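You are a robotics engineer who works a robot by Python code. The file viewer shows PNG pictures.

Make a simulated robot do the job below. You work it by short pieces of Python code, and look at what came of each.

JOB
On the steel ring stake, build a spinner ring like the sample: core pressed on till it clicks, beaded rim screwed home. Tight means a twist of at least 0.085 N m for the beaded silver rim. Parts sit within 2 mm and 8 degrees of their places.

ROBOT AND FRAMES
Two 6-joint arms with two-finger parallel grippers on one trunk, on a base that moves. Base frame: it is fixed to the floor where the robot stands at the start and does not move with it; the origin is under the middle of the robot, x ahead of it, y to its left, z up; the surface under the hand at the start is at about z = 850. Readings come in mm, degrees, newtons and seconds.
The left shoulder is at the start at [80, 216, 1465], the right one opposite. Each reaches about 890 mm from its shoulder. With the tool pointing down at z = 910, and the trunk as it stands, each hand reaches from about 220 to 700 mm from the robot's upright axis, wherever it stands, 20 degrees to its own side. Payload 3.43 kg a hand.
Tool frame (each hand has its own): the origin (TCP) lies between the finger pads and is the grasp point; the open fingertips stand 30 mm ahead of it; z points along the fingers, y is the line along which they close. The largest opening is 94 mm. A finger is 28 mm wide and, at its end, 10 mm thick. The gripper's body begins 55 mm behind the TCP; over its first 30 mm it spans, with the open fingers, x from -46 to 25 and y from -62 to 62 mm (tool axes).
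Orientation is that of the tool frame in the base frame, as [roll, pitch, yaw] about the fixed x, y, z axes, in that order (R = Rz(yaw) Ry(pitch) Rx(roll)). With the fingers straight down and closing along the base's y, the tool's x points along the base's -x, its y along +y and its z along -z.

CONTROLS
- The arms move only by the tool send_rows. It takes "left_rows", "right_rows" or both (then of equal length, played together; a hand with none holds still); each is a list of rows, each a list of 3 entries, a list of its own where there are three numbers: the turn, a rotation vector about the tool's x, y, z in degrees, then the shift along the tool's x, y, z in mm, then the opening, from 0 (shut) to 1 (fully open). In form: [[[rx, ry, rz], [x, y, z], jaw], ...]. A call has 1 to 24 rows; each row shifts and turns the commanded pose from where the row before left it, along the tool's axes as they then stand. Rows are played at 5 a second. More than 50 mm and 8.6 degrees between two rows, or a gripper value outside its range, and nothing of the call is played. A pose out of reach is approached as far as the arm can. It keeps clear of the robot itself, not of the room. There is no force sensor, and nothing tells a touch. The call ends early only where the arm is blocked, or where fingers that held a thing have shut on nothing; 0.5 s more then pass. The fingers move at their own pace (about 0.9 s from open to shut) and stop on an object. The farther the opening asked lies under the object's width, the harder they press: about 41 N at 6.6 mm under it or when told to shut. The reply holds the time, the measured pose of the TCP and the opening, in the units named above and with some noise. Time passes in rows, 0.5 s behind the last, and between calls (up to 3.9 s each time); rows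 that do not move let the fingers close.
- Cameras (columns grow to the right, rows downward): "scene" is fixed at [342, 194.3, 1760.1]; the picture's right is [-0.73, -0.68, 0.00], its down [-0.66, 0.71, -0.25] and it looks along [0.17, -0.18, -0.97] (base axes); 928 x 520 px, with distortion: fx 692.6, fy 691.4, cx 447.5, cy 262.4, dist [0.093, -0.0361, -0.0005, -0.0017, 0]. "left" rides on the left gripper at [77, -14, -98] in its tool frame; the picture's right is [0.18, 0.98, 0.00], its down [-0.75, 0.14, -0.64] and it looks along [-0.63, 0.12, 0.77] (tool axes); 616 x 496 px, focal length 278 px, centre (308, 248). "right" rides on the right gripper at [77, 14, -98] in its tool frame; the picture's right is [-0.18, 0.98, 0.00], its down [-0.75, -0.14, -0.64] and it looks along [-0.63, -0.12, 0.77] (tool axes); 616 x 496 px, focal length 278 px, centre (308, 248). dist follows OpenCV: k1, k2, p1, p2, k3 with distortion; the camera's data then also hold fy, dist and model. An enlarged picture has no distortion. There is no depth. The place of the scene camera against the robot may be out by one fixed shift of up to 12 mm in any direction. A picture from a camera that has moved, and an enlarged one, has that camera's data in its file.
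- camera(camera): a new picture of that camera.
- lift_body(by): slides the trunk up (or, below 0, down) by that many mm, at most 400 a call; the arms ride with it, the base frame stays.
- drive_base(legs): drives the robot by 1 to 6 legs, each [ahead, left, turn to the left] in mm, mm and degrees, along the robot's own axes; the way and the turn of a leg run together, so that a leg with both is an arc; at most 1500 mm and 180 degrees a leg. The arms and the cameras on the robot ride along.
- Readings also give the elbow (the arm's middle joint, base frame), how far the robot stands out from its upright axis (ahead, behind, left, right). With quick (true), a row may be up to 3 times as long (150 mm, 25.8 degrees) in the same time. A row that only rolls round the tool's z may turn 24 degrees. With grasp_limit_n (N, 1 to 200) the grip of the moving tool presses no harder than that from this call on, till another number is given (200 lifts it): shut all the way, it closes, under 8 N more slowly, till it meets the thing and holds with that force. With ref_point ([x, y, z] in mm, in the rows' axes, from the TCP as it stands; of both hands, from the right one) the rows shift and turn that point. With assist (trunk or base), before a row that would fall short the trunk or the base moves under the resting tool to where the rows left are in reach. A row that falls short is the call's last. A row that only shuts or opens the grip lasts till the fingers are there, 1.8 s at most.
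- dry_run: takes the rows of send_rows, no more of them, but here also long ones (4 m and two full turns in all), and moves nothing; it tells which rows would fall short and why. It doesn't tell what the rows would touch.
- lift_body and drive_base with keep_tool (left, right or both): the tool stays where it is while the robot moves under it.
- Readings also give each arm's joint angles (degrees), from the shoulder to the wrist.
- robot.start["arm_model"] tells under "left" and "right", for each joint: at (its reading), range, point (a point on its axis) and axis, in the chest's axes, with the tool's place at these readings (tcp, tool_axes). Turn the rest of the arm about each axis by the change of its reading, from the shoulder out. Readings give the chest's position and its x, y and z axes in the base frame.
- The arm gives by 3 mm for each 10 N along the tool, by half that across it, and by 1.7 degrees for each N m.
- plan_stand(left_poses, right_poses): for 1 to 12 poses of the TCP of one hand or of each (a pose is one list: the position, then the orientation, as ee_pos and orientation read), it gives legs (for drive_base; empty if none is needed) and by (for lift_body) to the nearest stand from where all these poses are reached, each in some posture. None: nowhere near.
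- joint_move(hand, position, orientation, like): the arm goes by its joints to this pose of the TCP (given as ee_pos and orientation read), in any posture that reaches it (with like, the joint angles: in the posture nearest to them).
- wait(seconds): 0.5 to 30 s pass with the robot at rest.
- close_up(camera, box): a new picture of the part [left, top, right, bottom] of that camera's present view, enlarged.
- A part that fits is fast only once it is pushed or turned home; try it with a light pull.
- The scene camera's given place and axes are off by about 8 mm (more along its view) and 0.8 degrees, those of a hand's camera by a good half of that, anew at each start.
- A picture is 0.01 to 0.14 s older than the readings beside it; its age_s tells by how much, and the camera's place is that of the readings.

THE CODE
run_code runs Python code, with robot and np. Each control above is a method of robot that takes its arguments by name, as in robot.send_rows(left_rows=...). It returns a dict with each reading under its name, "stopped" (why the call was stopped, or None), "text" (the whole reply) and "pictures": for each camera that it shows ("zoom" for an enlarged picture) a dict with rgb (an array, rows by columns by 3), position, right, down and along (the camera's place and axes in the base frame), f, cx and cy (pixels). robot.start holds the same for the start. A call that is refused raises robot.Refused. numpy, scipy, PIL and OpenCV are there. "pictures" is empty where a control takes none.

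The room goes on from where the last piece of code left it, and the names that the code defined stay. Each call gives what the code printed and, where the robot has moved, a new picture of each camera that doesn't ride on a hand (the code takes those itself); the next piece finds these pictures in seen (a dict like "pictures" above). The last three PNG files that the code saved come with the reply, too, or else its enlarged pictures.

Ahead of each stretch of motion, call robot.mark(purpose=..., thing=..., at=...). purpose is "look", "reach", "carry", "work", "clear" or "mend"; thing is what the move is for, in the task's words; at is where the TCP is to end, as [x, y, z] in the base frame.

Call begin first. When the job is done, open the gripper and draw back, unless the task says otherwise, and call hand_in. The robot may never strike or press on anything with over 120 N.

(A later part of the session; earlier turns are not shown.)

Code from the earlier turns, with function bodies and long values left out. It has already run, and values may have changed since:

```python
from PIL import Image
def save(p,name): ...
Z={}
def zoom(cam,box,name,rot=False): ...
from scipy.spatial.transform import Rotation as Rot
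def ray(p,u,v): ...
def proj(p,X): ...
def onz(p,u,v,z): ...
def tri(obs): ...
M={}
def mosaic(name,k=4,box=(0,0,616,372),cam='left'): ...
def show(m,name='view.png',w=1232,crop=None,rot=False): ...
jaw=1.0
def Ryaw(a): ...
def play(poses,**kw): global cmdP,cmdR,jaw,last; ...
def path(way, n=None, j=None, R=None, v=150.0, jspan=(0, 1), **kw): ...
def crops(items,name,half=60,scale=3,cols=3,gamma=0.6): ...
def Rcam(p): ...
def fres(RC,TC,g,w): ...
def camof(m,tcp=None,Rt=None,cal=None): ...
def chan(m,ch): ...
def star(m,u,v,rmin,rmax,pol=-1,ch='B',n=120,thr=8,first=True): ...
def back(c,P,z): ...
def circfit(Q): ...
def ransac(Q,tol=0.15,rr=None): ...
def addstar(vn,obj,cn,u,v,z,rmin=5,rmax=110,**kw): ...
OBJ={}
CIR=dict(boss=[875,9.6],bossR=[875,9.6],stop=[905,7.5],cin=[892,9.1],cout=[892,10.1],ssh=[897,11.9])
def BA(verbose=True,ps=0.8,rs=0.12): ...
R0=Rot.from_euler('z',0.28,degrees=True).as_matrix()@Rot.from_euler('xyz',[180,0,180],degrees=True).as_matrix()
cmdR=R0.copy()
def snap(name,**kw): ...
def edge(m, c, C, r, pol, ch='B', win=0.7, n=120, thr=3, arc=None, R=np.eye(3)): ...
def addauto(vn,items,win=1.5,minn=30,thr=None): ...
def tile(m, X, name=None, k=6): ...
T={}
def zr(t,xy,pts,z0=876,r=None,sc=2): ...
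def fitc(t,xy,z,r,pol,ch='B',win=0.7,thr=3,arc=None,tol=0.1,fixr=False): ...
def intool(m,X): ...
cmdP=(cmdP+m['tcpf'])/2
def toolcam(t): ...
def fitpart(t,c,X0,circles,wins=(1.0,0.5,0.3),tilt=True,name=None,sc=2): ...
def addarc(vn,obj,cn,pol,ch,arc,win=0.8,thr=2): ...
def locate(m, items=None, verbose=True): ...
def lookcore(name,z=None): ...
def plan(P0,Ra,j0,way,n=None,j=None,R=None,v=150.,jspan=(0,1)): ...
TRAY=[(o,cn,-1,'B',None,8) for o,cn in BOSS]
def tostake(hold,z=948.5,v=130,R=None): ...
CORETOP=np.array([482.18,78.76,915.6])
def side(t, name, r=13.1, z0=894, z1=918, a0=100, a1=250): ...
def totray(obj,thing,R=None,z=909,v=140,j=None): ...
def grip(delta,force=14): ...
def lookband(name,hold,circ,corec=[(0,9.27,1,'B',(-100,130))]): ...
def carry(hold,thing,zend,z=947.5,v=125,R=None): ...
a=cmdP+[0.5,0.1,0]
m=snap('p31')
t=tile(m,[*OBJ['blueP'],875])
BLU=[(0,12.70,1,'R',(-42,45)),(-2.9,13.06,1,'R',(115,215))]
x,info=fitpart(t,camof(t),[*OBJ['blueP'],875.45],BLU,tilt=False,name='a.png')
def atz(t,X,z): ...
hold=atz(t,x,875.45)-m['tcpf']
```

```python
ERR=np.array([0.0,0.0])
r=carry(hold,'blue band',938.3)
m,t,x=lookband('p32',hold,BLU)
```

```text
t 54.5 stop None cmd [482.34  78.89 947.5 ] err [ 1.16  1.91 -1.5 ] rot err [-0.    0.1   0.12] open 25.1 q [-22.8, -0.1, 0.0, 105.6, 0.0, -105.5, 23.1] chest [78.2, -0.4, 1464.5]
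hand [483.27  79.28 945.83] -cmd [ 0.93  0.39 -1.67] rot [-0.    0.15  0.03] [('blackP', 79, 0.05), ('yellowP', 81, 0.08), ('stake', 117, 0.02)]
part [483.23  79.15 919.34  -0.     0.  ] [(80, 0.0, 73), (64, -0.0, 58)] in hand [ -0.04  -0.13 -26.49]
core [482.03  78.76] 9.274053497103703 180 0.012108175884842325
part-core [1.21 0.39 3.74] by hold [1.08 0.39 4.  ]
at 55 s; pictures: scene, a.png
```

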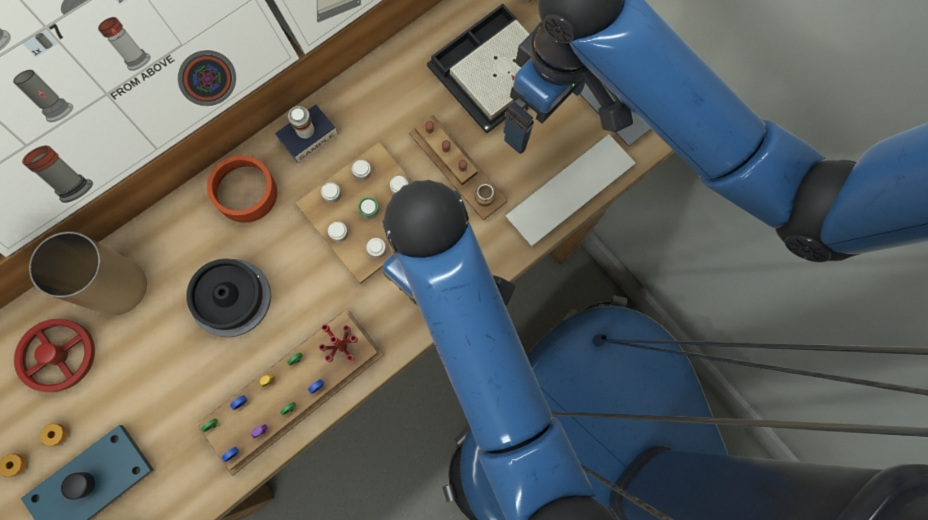

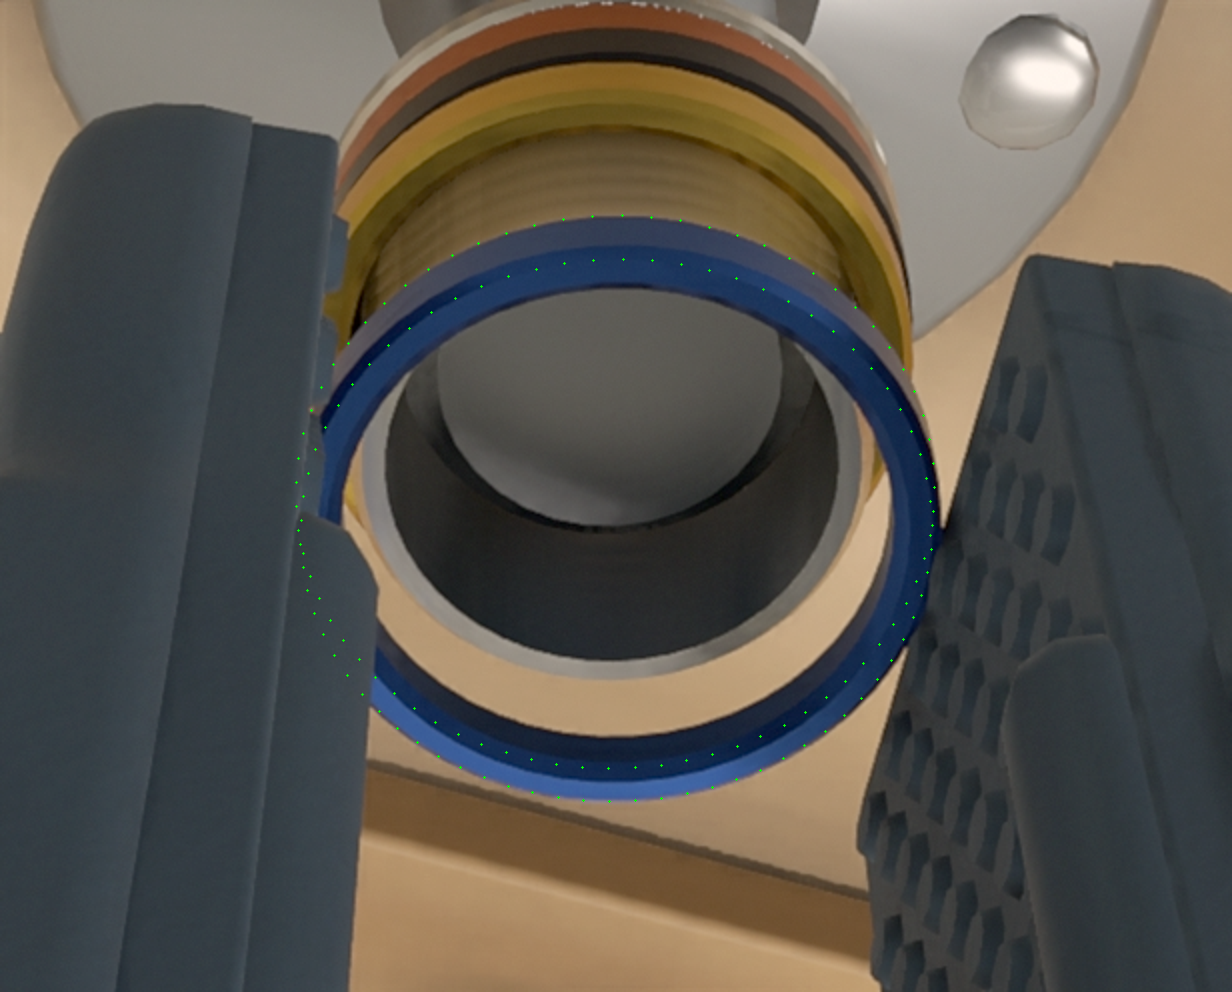

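```python
r=play([(cmdP+[-0.6,-0.2,-0.5],cmdR,0)])
m,t,x=lookband('p33',hold,BLU)
```

```text
t 55.2 stop None cmd [481.74  78.69 947.  ] err [-0.14  0.91 -0.1 ] rot err [-0.    0.1   0.12] open 25.1 q [-22.9, -0.2, 0.0, 105.6, 0.0, -105.5, 23.1] chest [77.9, -0.3, 1464.5]
hand [482.09  79.46 945.42] -cmd [ 0.36  0.77 -1.58] rot [-0.01  0.16  0.01] [('blackP', 84, 0.05), ('yellowP', 65, 0.04), ('stake', 117, 0.02)]
part [482.06  79.32 918.93  -0.     0.  ] [(80, 0.01, 77), (61, -0.0, 55)] in hand [ -0.04  -0.14 -26.49]
core [482.01  78.76] 9.274862561597395 180 0.01144681293215415
part-core [0.04 0.55 3.33] by hold [-0.08  0.56  3.58]
at 55 s; pictures: scene, a.png
```

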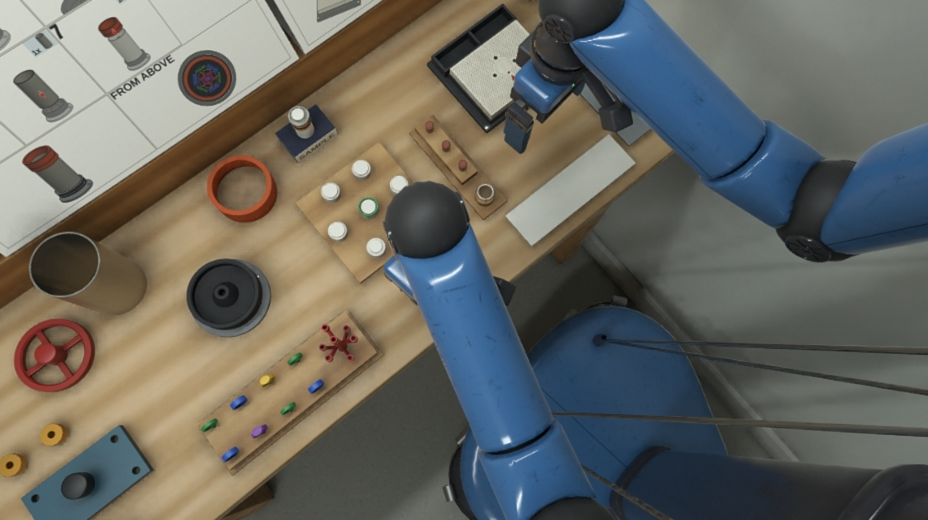

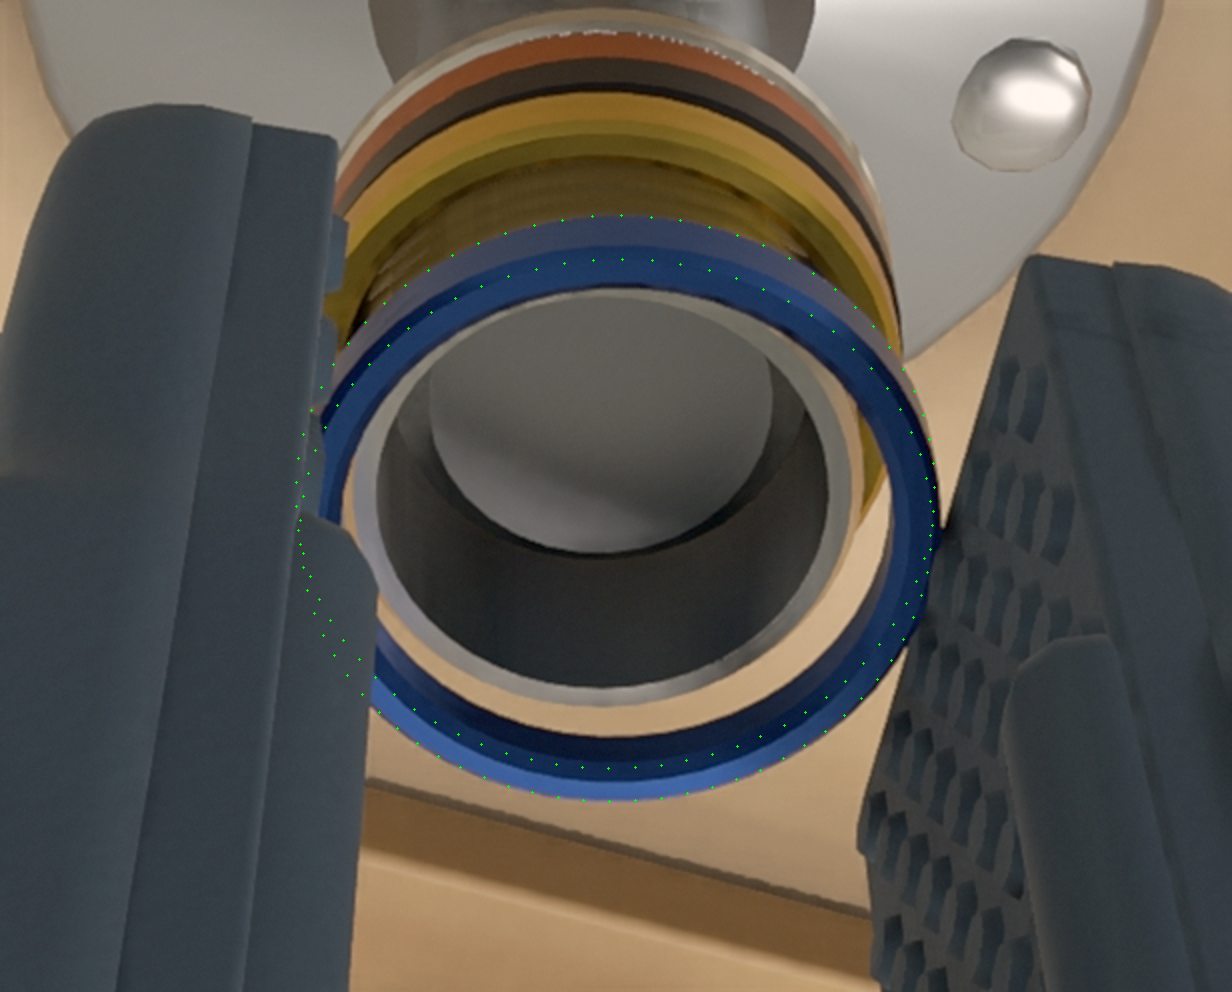

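```python
a=cmdP+[0.05,-0.1,0]
r=play([(a+[0,0,-dz],cmdR,0) for dz in (0.7,2,4,6,7.1)])
m=snap('p34');locate(m);t=tile(m,m['tcpf']+hold+[0,0,-4],'a.png');side(t,'b.png')
```

```text
t 56.4 stop None cmd [481.79  78.59 939.9 ] err [-0.19 -0.59 -1.5 ] rot err [-0.    0.1   0.12] open 25.1 q [-23.0, -0.3, 0.0, 104.4, 0.0, -104.1, 23.2] chest [77.9, -0.3, 1464.5]
hand [482.12  78.73 937.74] -cmd [ 0.33  0.14 -2.16] rot [-0.02  0.17  0.02] [('blackP', 71, 0.05), ('yellowP', 48, 0.06), ('stake', 105, 0.02)]
at 56 s; pictures: scene, a.png, b.png
```

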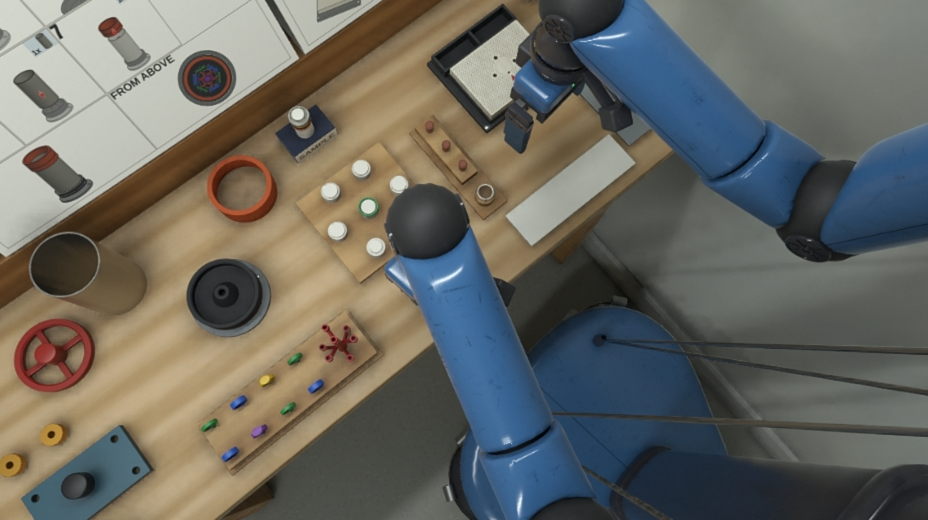

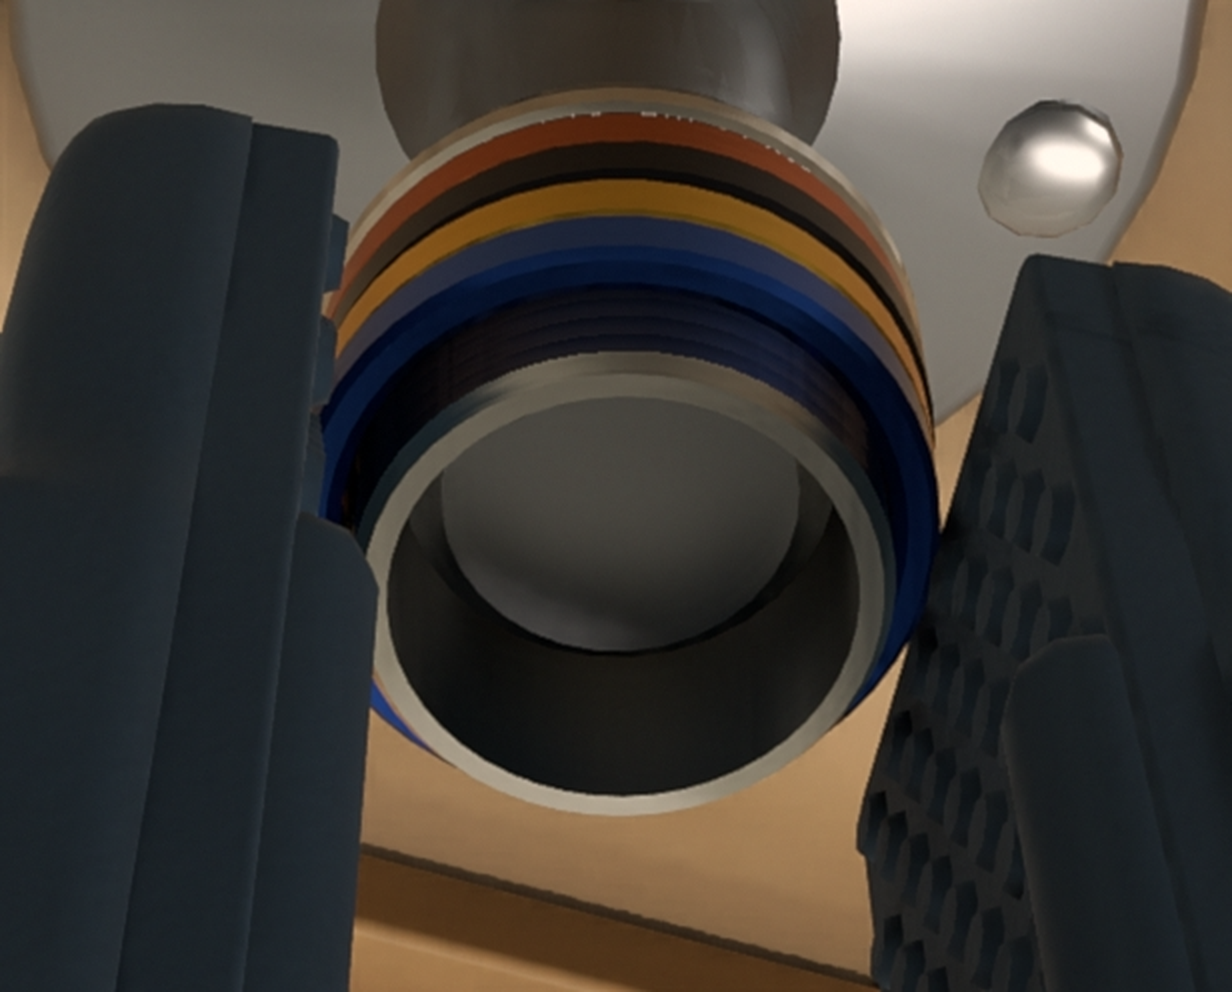

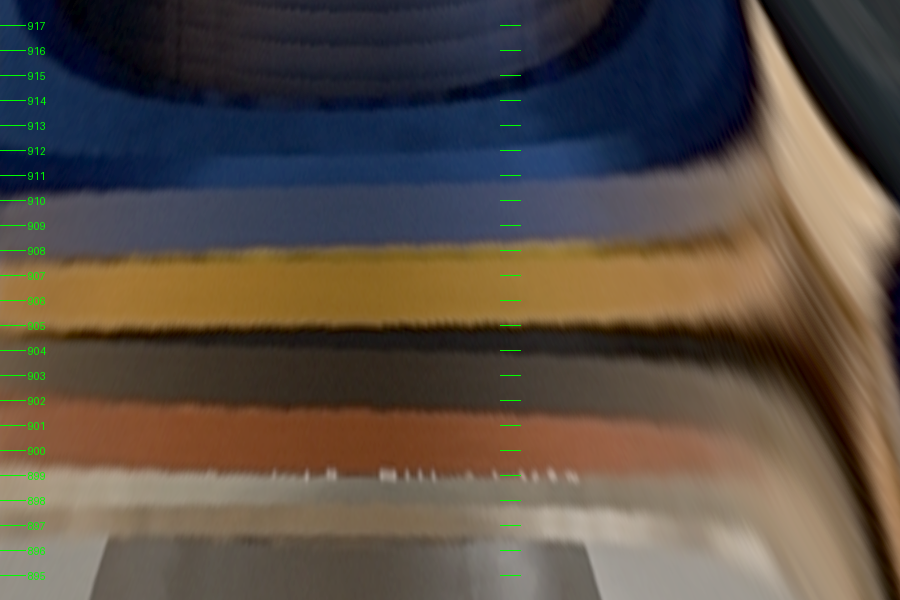

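```python
robot.mark(purpose='clear',thing='blue band',at=[482.1,78.7,938])
r=play([(cmdP,cmdR,0.38)])
m=snap('p35');locate(m);t=tile(m,[*CORETOP[:2],906]);side(t,'b.png')
def yawof(R): return Rot.from_matrix(R@R0.T).as_rotvec(degrees=True)[2]
ox,oy=OBJ['rimP'];a=cmdP.copy();d=np.r_[OBJ['rimP']-a[:2],0];d/=np.linalg.norm(d)
robot.mark(purpose='reach',thing='beaded silver rim',at=[ox,oy,902])
ps=plan(cmdP,cmdR,jaw,[[a[0],a[1],952],[a[0]+8*d[0],a[1]+8*d[1],964],[ox+.2,oy,955],[ox+.2,oy,910]],n=11)
ya=np.cumsum([0,3,7,8.4,8.4,8.4,8.4,8.4,8.4,6.6,3])
r=play([(p,Ryaw(y),j) for (p,_,j),y in zip(ps,ya)]);YAW=ya[-1]
m=snap('p36');locate(m,TRAY);print('off',m['tcpf']-[*OBJ['rimP'],902]);t=tile(m,[*OBJ['rimP'],875],'a.png');show(m)
```

```text
t 57.0 stop None cmd [481.79  78.59 939.9 ] err [-0.09 -0.59 -1.9 ] rot err [-0.    0.1   0.12] open 35.1 q [-23.0, -0.3, 0.0, 104.3, 0.0, -104.1, 23.2] chest [77.9, -0.3, 1464.5]
hand [482.28  78.77 937.45] -cmd [ 0.49  0.18 -2.45] rot [-0.04  0.19  0.02] [('greenP', 46, 0.02), ('yellowP', 47, 0.04), ('stake', 84, 0.02)]
t 59.7 stop None cmd [562.68  41.56 910.  ] err [ 0.82 -1.16 -1.3 ] rot err [0.07 0.19 0.12] open 35.1 q [-23.4, 13.6, 0.0, 81.7, 0.0, -95.5, 93.6] chest [78.0, -0.3, 1464.5]
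hand [561.62  41.62 908.68] -cmd [-1.06  0.06 -1.32] rot [0.13 0.29 0.04] [('blackP', 67, 0.04), ('blueP', 93, 0.06), ('greenP', 46, 0.04), ('orangeP', 89, 0.05), ('rimP', 116, 0.02)]
off [-0.86  0.06  6.68]
at 60 s; pictures: scene, b.png, a.png, view.png
```

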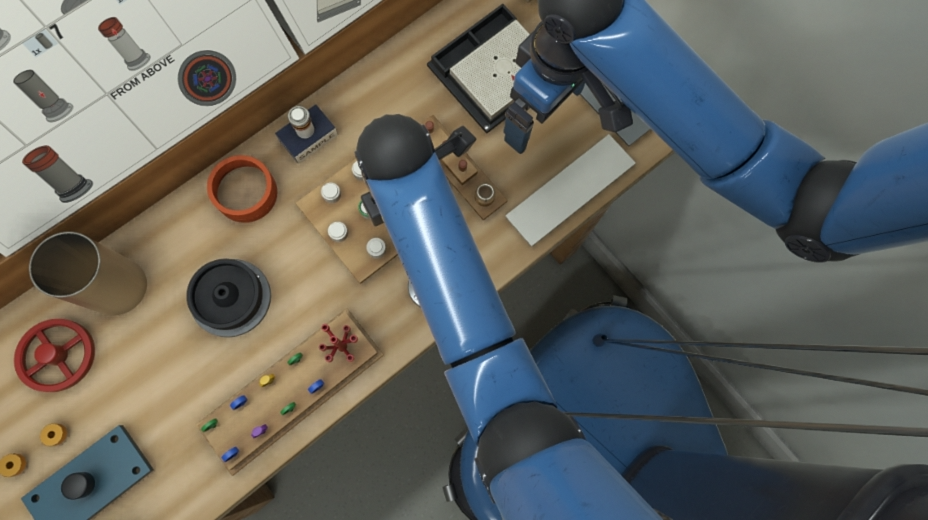

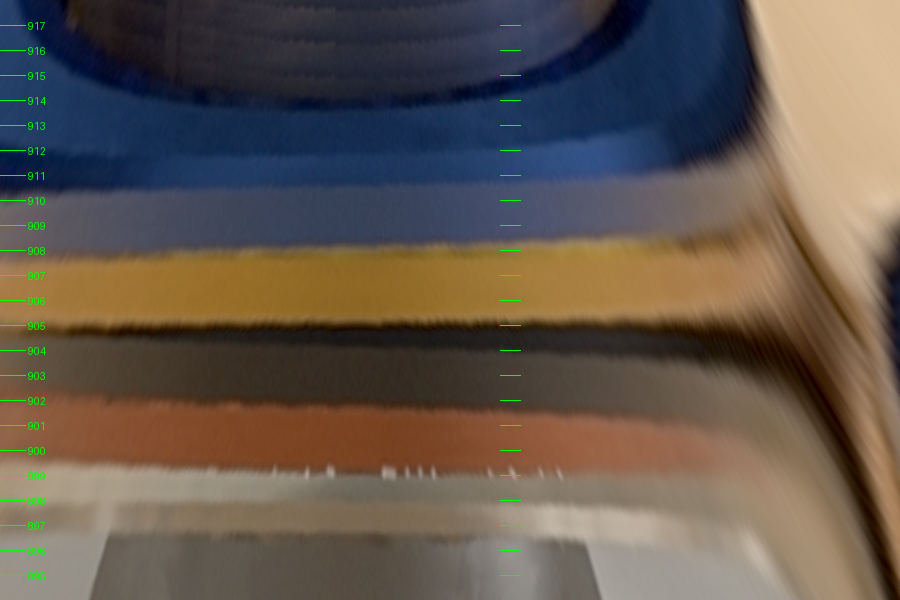

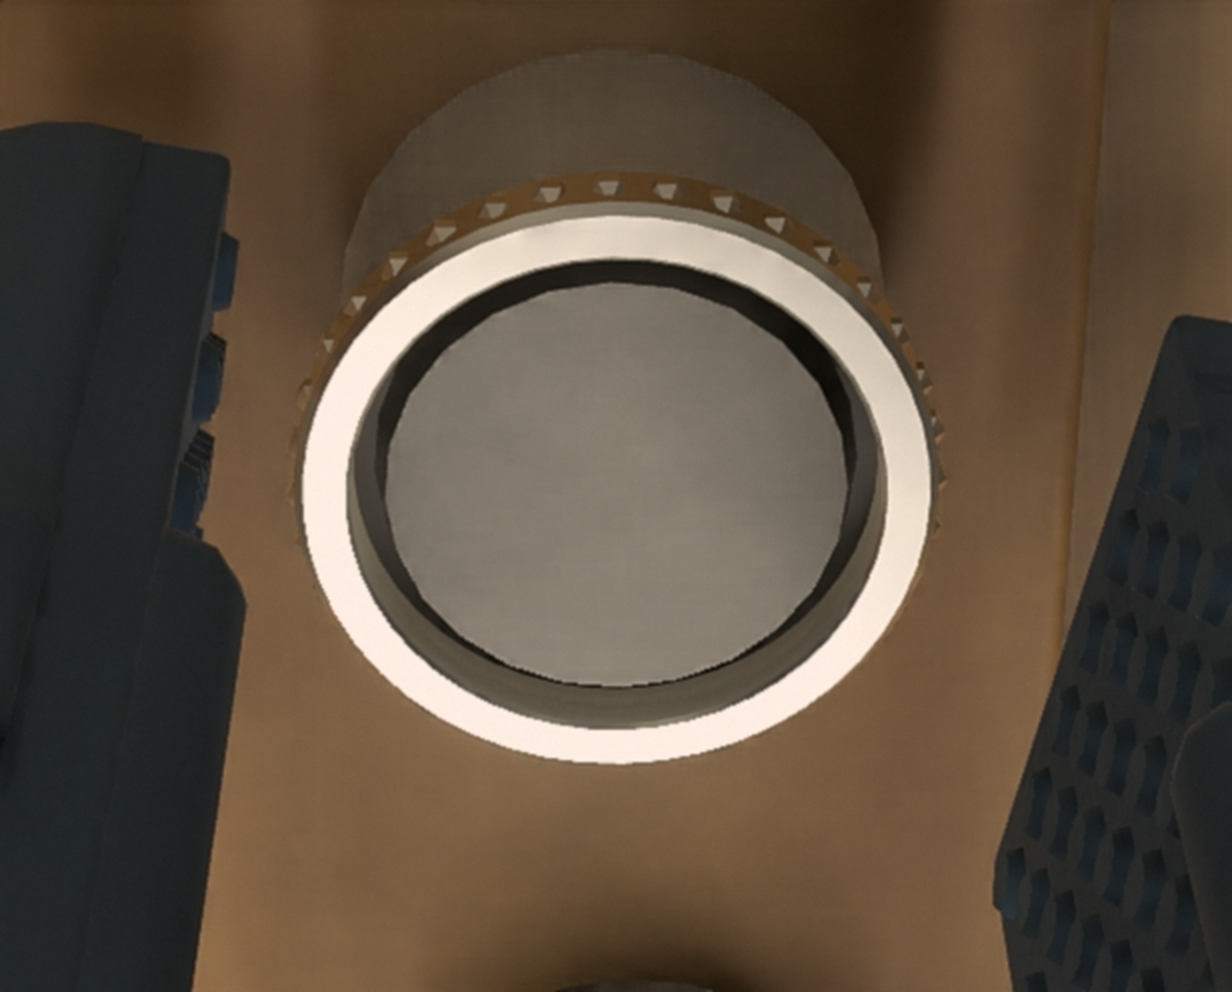

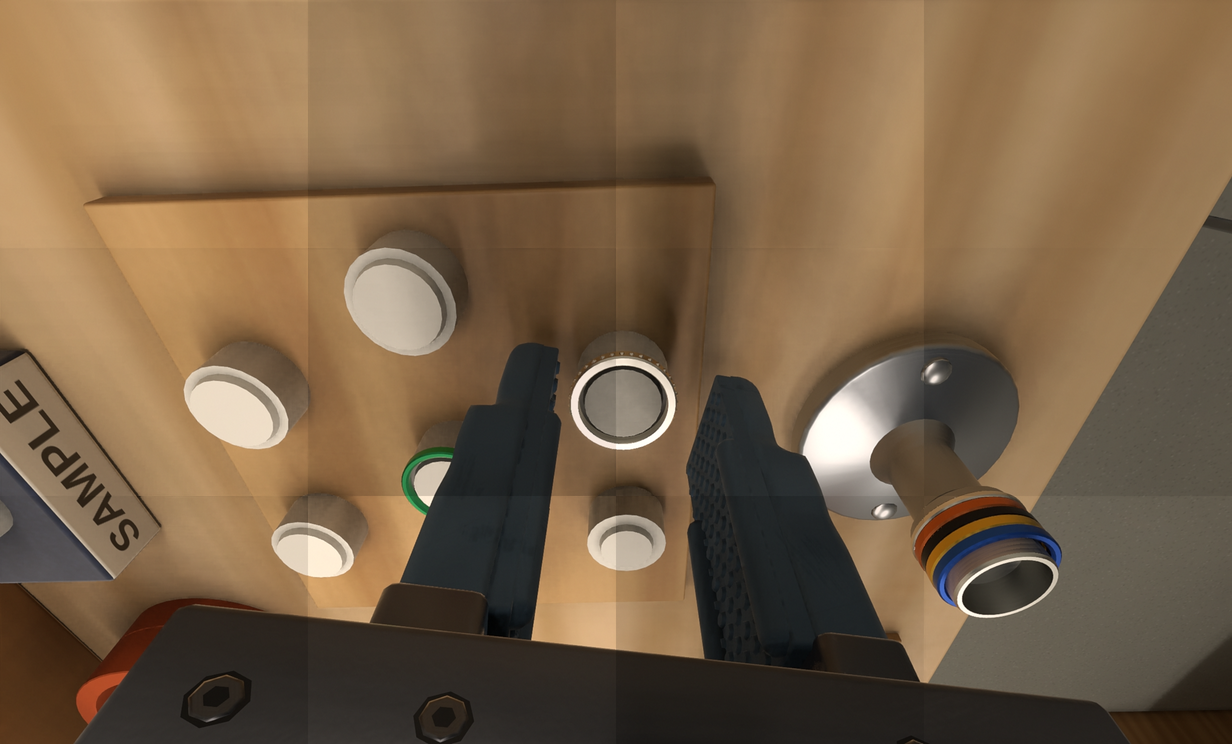

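```python
print(m['tcp'],m['read']['left_ee_pos'])
D=np.array([(M[k]['tcp']+M[k]['read']['left_ee_pos'])/2-M[k]['tcpf'] for k in M if int(k[1:])>=10 and k!='p36']);print(D.mean(0),D.std(0))
xy=OBJ['rimP']
print('top outer',zr(t,xy,[(615,216),(303,490),(931,490),(615,764)]))
print('top inner',zr(t,xy,[(615,259),(346,490),(888,490),(615,729)]))
print('outer',zr(t,xy,[(615,202),(294,490),(940,490)]))
print('bottom',zr(t,xy,[(615,171)],r=13.5))
t2=tile(m,[*CORETOP[:2],906],None,k=5);show(t2,'a.png',rot=True)
# sample
s2=Z['s2'];cs={q:np.array(s2[q],float) for q in('position','right','down','along')};cs.update(f=s2['f'],cx=s2['cx']-.5,cy=s2['cy']-.5)
Image.fromarray(np.array(s2['rgb'])).crop((290,20,650,380)).resize((1080,1080),Image.BICUBIC).save('b.png')
```

```text
[561.61  41.03 908.74] [563.5, 40.4, 908.7]
[-0.12 -0.03  0.08] [0.52 0.43 0.37]
top outer (array([875.89,  13.11]), array([ 0.01, -0.05,  0.04,  0.01]))
top inner (array([875.85,  11.29]), array([-0.03, -0.02,  0.07, -0.03]))
outer (array([875.48,  13.51]), array([ 0.  , -0.05,  0.05]))
bottom (array([872.69,  12.  ]), array([-0.]))
at 60 s; pictures: a.png, b.png
```

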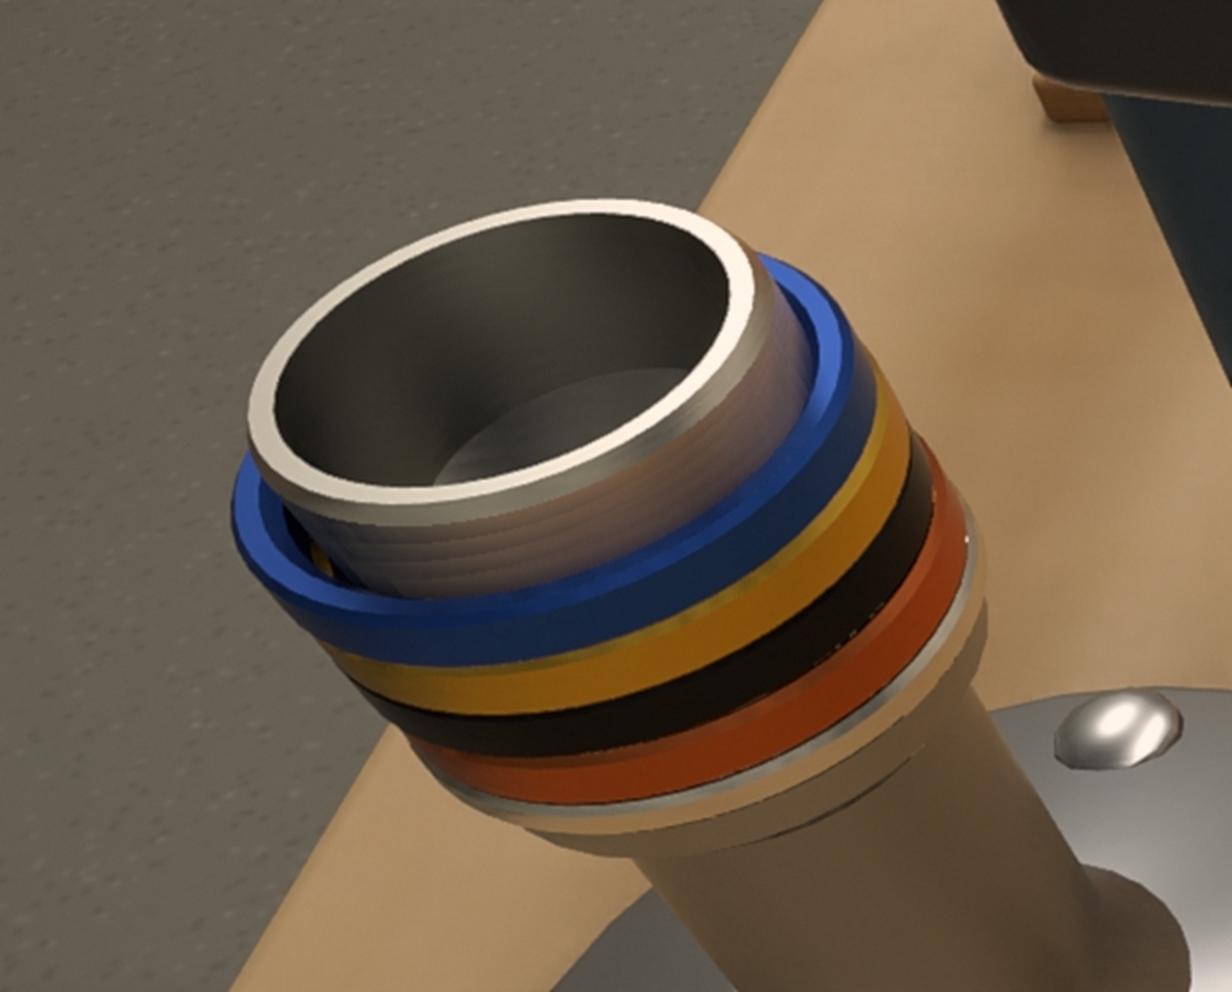

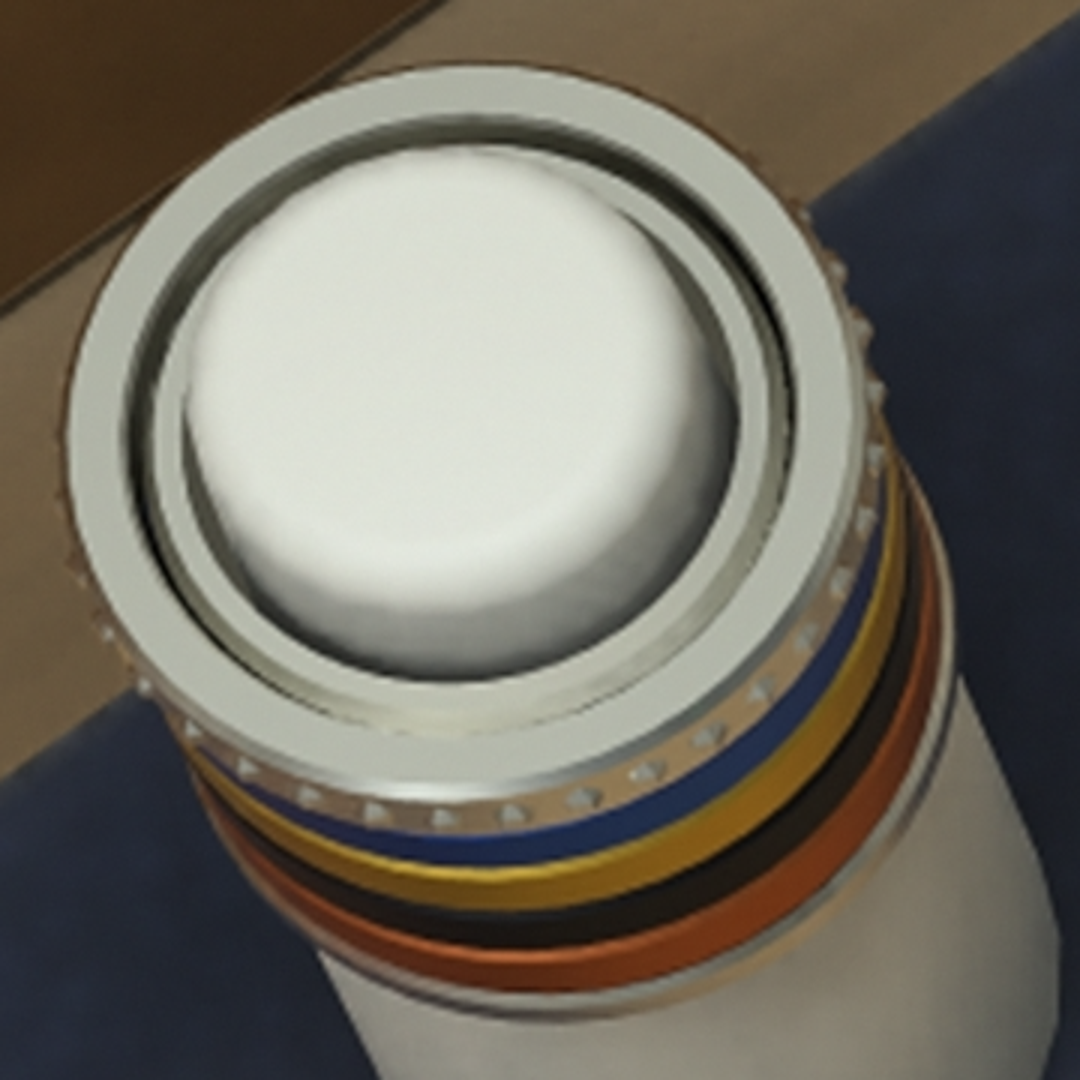

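```python
r=grip([0.4,0.1,-6.6])
m=snap('p37');locate(m,TRAY);print('off',m['tcpf']-[*OBJ['rimP'],902]);t=tile(m,[*OBJ['rimP'],875])
def rot(circ,a): return [(dz,r,pol,ch,(arc[0]+a,arc[1]+a)) for dz,r,pol,ch,arc in circ]
RIM=[(0,13.11,0,'B',(-42,48)),(0,13.11,0,'B',(100,215)),(0,11.29,0,'B',(-45,90)),(0,11.29,0,'B',(90,225))]
x,info=fitpart(t,camof(t),[*OBJ['rimP'],875.87],rot(RIM,YAW),name='a.png');print(x,info,x[:3]-m['tcpf'])
holdT=intool(m,atz(t,x,875.87));print(holdT)
```

```text
t 62.1 stop None cmd [563.08  41.66 903.4 ] err [ 0.42  0.94 -0.1 ] rot err [ 0.07  0.19 -0.18] open 26.4 q [-23.3, 13.7, 0.0, 80.6, 0.0, -94.5, 93.4] chest [78.0, -0.3, 1464.5]
hand [562.31  42.43 902.99] -cmd [-0.77  0.77 -0.41] rot [ 0.11  0.24 -0.13] [('blackP', 70, 0.04), ('blueP', 92, 0.05), ('greenP', 79, 0.02), ('orangeP', 90, 0.05), ('rimP', 117, 0.02)]
off [-0.17  0.87  0.99]
[562.09  41.71 876.71  -0.09   0.19] [(80, -0.0, 80), (73, -0.0, 73), (80, 0.0, 80), (80, 0.0, 78)] [ -0.22  -0.72 -26.28]
[ 0.25 -0.05 27.12]
at 62 s; pictures: scene, a.png
```

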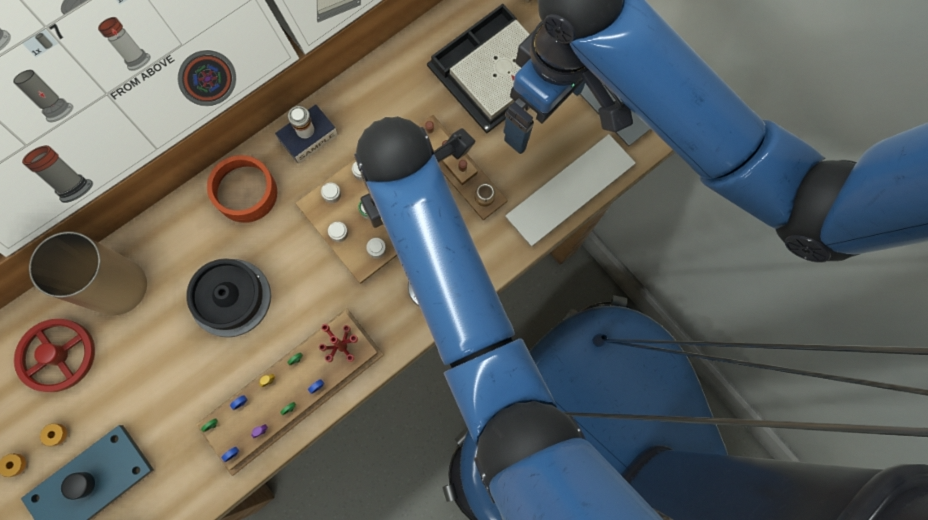

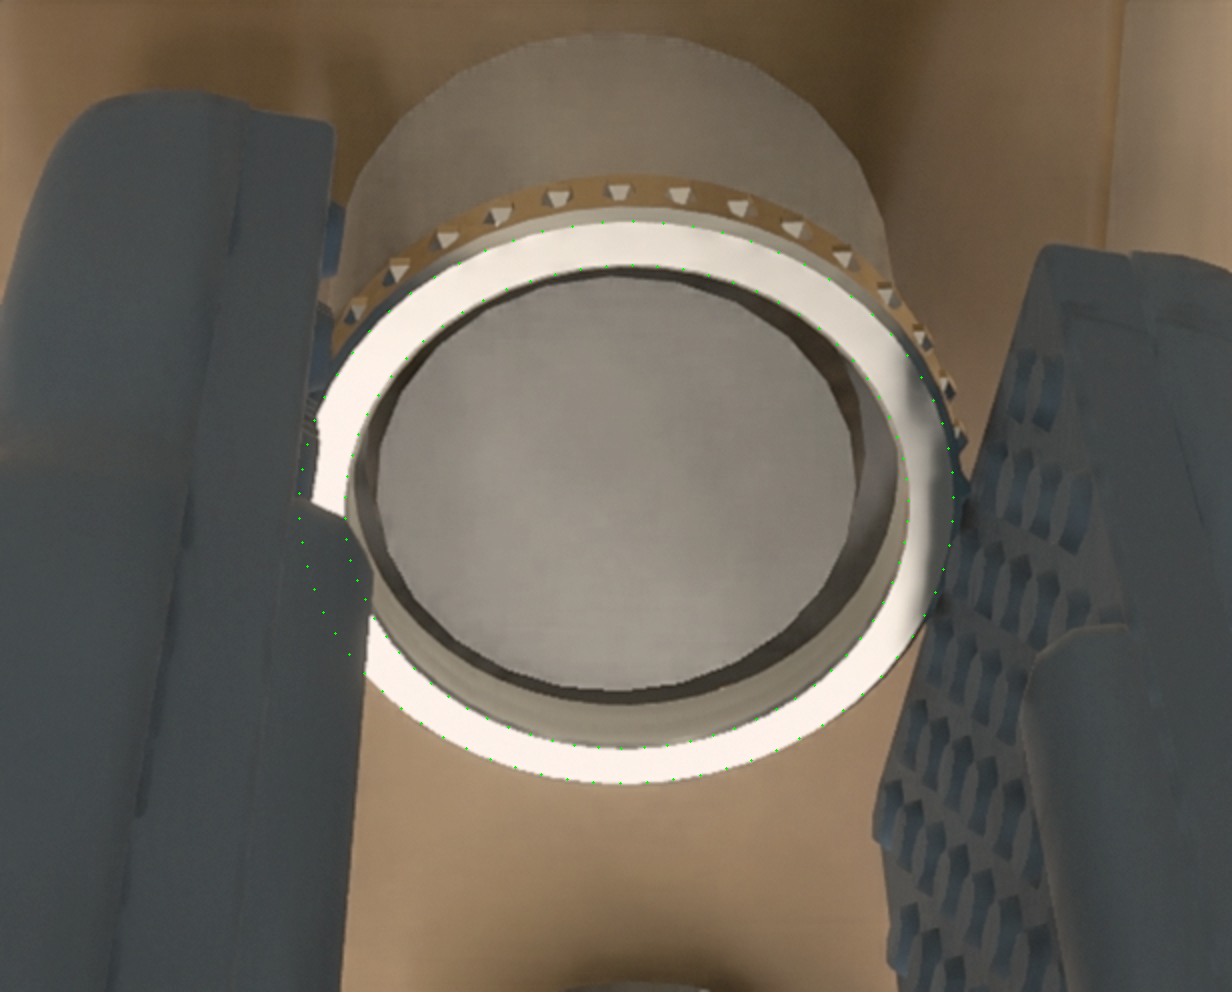

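```python
holdT=intool(m,x[:3]);print(holdT)
YAW1=140.
tgt=np.r_[CORETOP[:2]-(Ryaw(YAW1)@holdT)[:2],948.5]
robot.mark(purpose='carry',thing='beaded silver rim',at=[tgt[0],tgt[1],944])
d=tgt-cmdP;d[2]=0;d/=np.linalg.norm(d)
ps=[(cmdP+[0,0,dz],cmdR,0) for dz in (1.5,4.5)]
p2=plan(ps[-1][0],cmdR,0,[[cmdP[0]+6*d[0],cmdP[1]+6*d[1],958],[tgt[0]-3*d[0],tgt[1]-3*d[1],966],tgt+[0,0,1.5]],j=0,n=11)
ya=YAW+np.cumsum([2,5,7.6,8.4,8.4,8.4,8.4,8.4,7,4.4,2])
ps+=[(p,Ryaw(y),0) for (p,_,j),y in zip(p2,ya)]+[(tgt,Ryaw(YAW1),0)]
r=play(ps);YAW=YAW1
m=snap('p38');show(m);t=tile(m,[*CORETOP[:2],916],'a.png')
```

```text
[ 0.76 -0.16 26.28]
t 65.3 stop None cmd [481.49  79.12 948.5 ] err [ 0.01  0.98 -1.2 ] rot err [-0.05 -0.22 -0.28] open 26.4 q [-22.8, -0.5, 0.0, 106.3, -0.1, -105.6, 162.6] chest [77.8, -0.3, 1464.5]
at 65 s; pictures: scene, view.png, a.png
```

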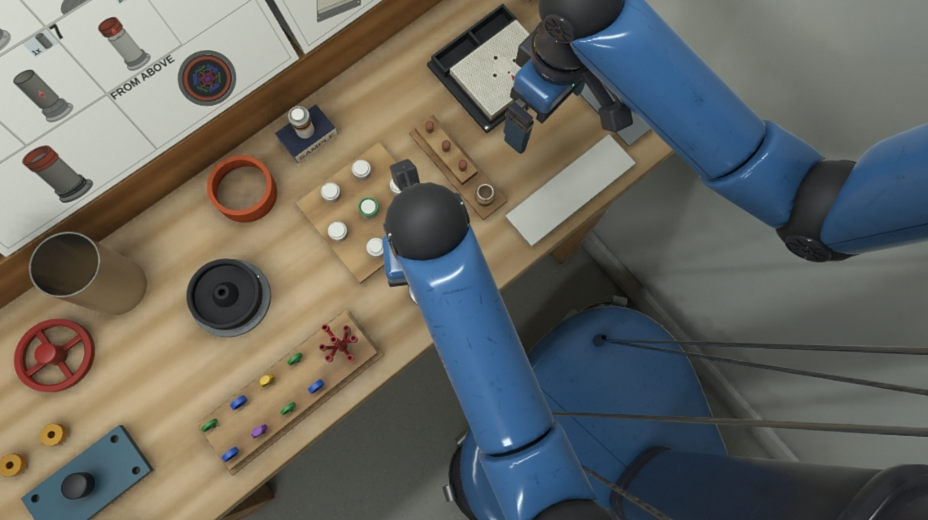

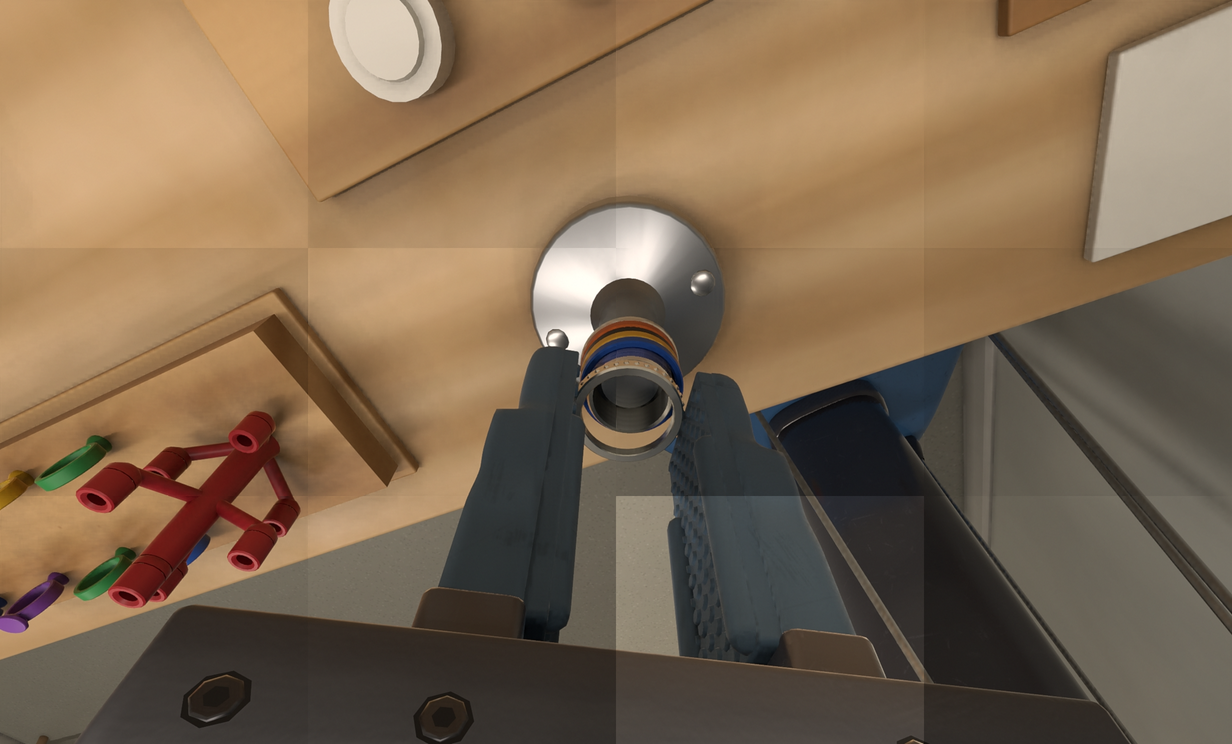

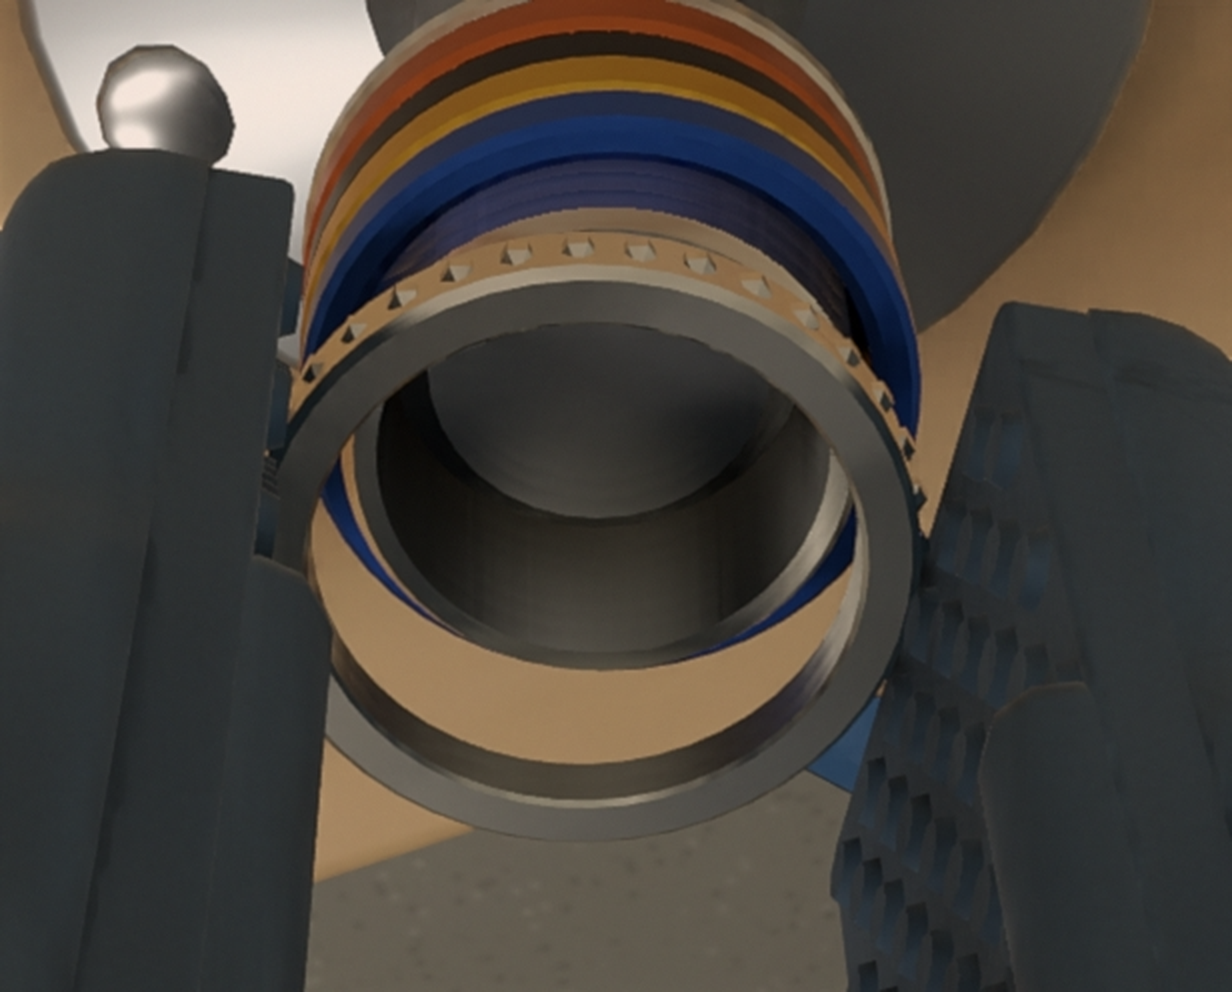

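```python
OBJ['coreS']=np.array([482.13,78.76]);CIR['ctop']=np.array([915.6,9.275]);CIR['cfl']=np.array([898.75,12.85])
def STK(a): return [('stake','sfl',1,'L',(95+a,250+a),2),('coreS','ctop',0,'B',(-100+a,110+a),1.5)]
def lookrim(name,a,holdT,items=None,z=None):
    m=snap(name,box=(154,0,462,372)) if name not in M else M[name]
    locate(m,items or STK(a))
    t=tile(m,[*CORETOP[:2],913],'b.png')
    X0=m['tcpf']+m['Rtf']@holdT if z is None else [*OBJ['coreS'],z]
    x,info=fitpart(t,camof(t),X0,rot(RIM2,a),name='a.png',wins=(0.5,0.3,0.2));print('rim',x,info,'in tool',intool(m,x[:3]))
    print('rim-core',x[:3]-[*OBJ['coreS'],915.6],'by hold',m['tcpf']+m['Rtf']@holdT-[*OBJ['coreS'],915.6])
    T[name]=t
    return m,t,x
RIM2=[(0,13.11,0,'L',(-42,48)),(0,13.11,0,'L',(100,215)),(0,11.29,0,'L',(-45,90)),(-3.3,11.08,-1,'RB',(-45,70)),(-0.4,13.5,0,'RB',(110,215))]
m,t,x=lookrim('p38',YAW,holdT)
```

```text
hand [479.28  80.92 945.06] -cmd [-2.21  1.8  -3.44] rot [ 0.18 -0.15 -0.37] [('stake', 105, 0.03), ('coreS', 70, 0.06)]
rim [479.68  80.79 918.2    0.97   0.34] [(77, 0.0, 71), (79, -0.02, 79), (51, -0.04, 49), (48, 0.15, 48), (77, 0.02, 75)] in tool [ 0.39 -0.05 26.86]
rim-core [-2.45  2.03  2.6 ] by hold [-2.1   1.87  3.18]
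at 65 s; pictures: b.png, a.png
```

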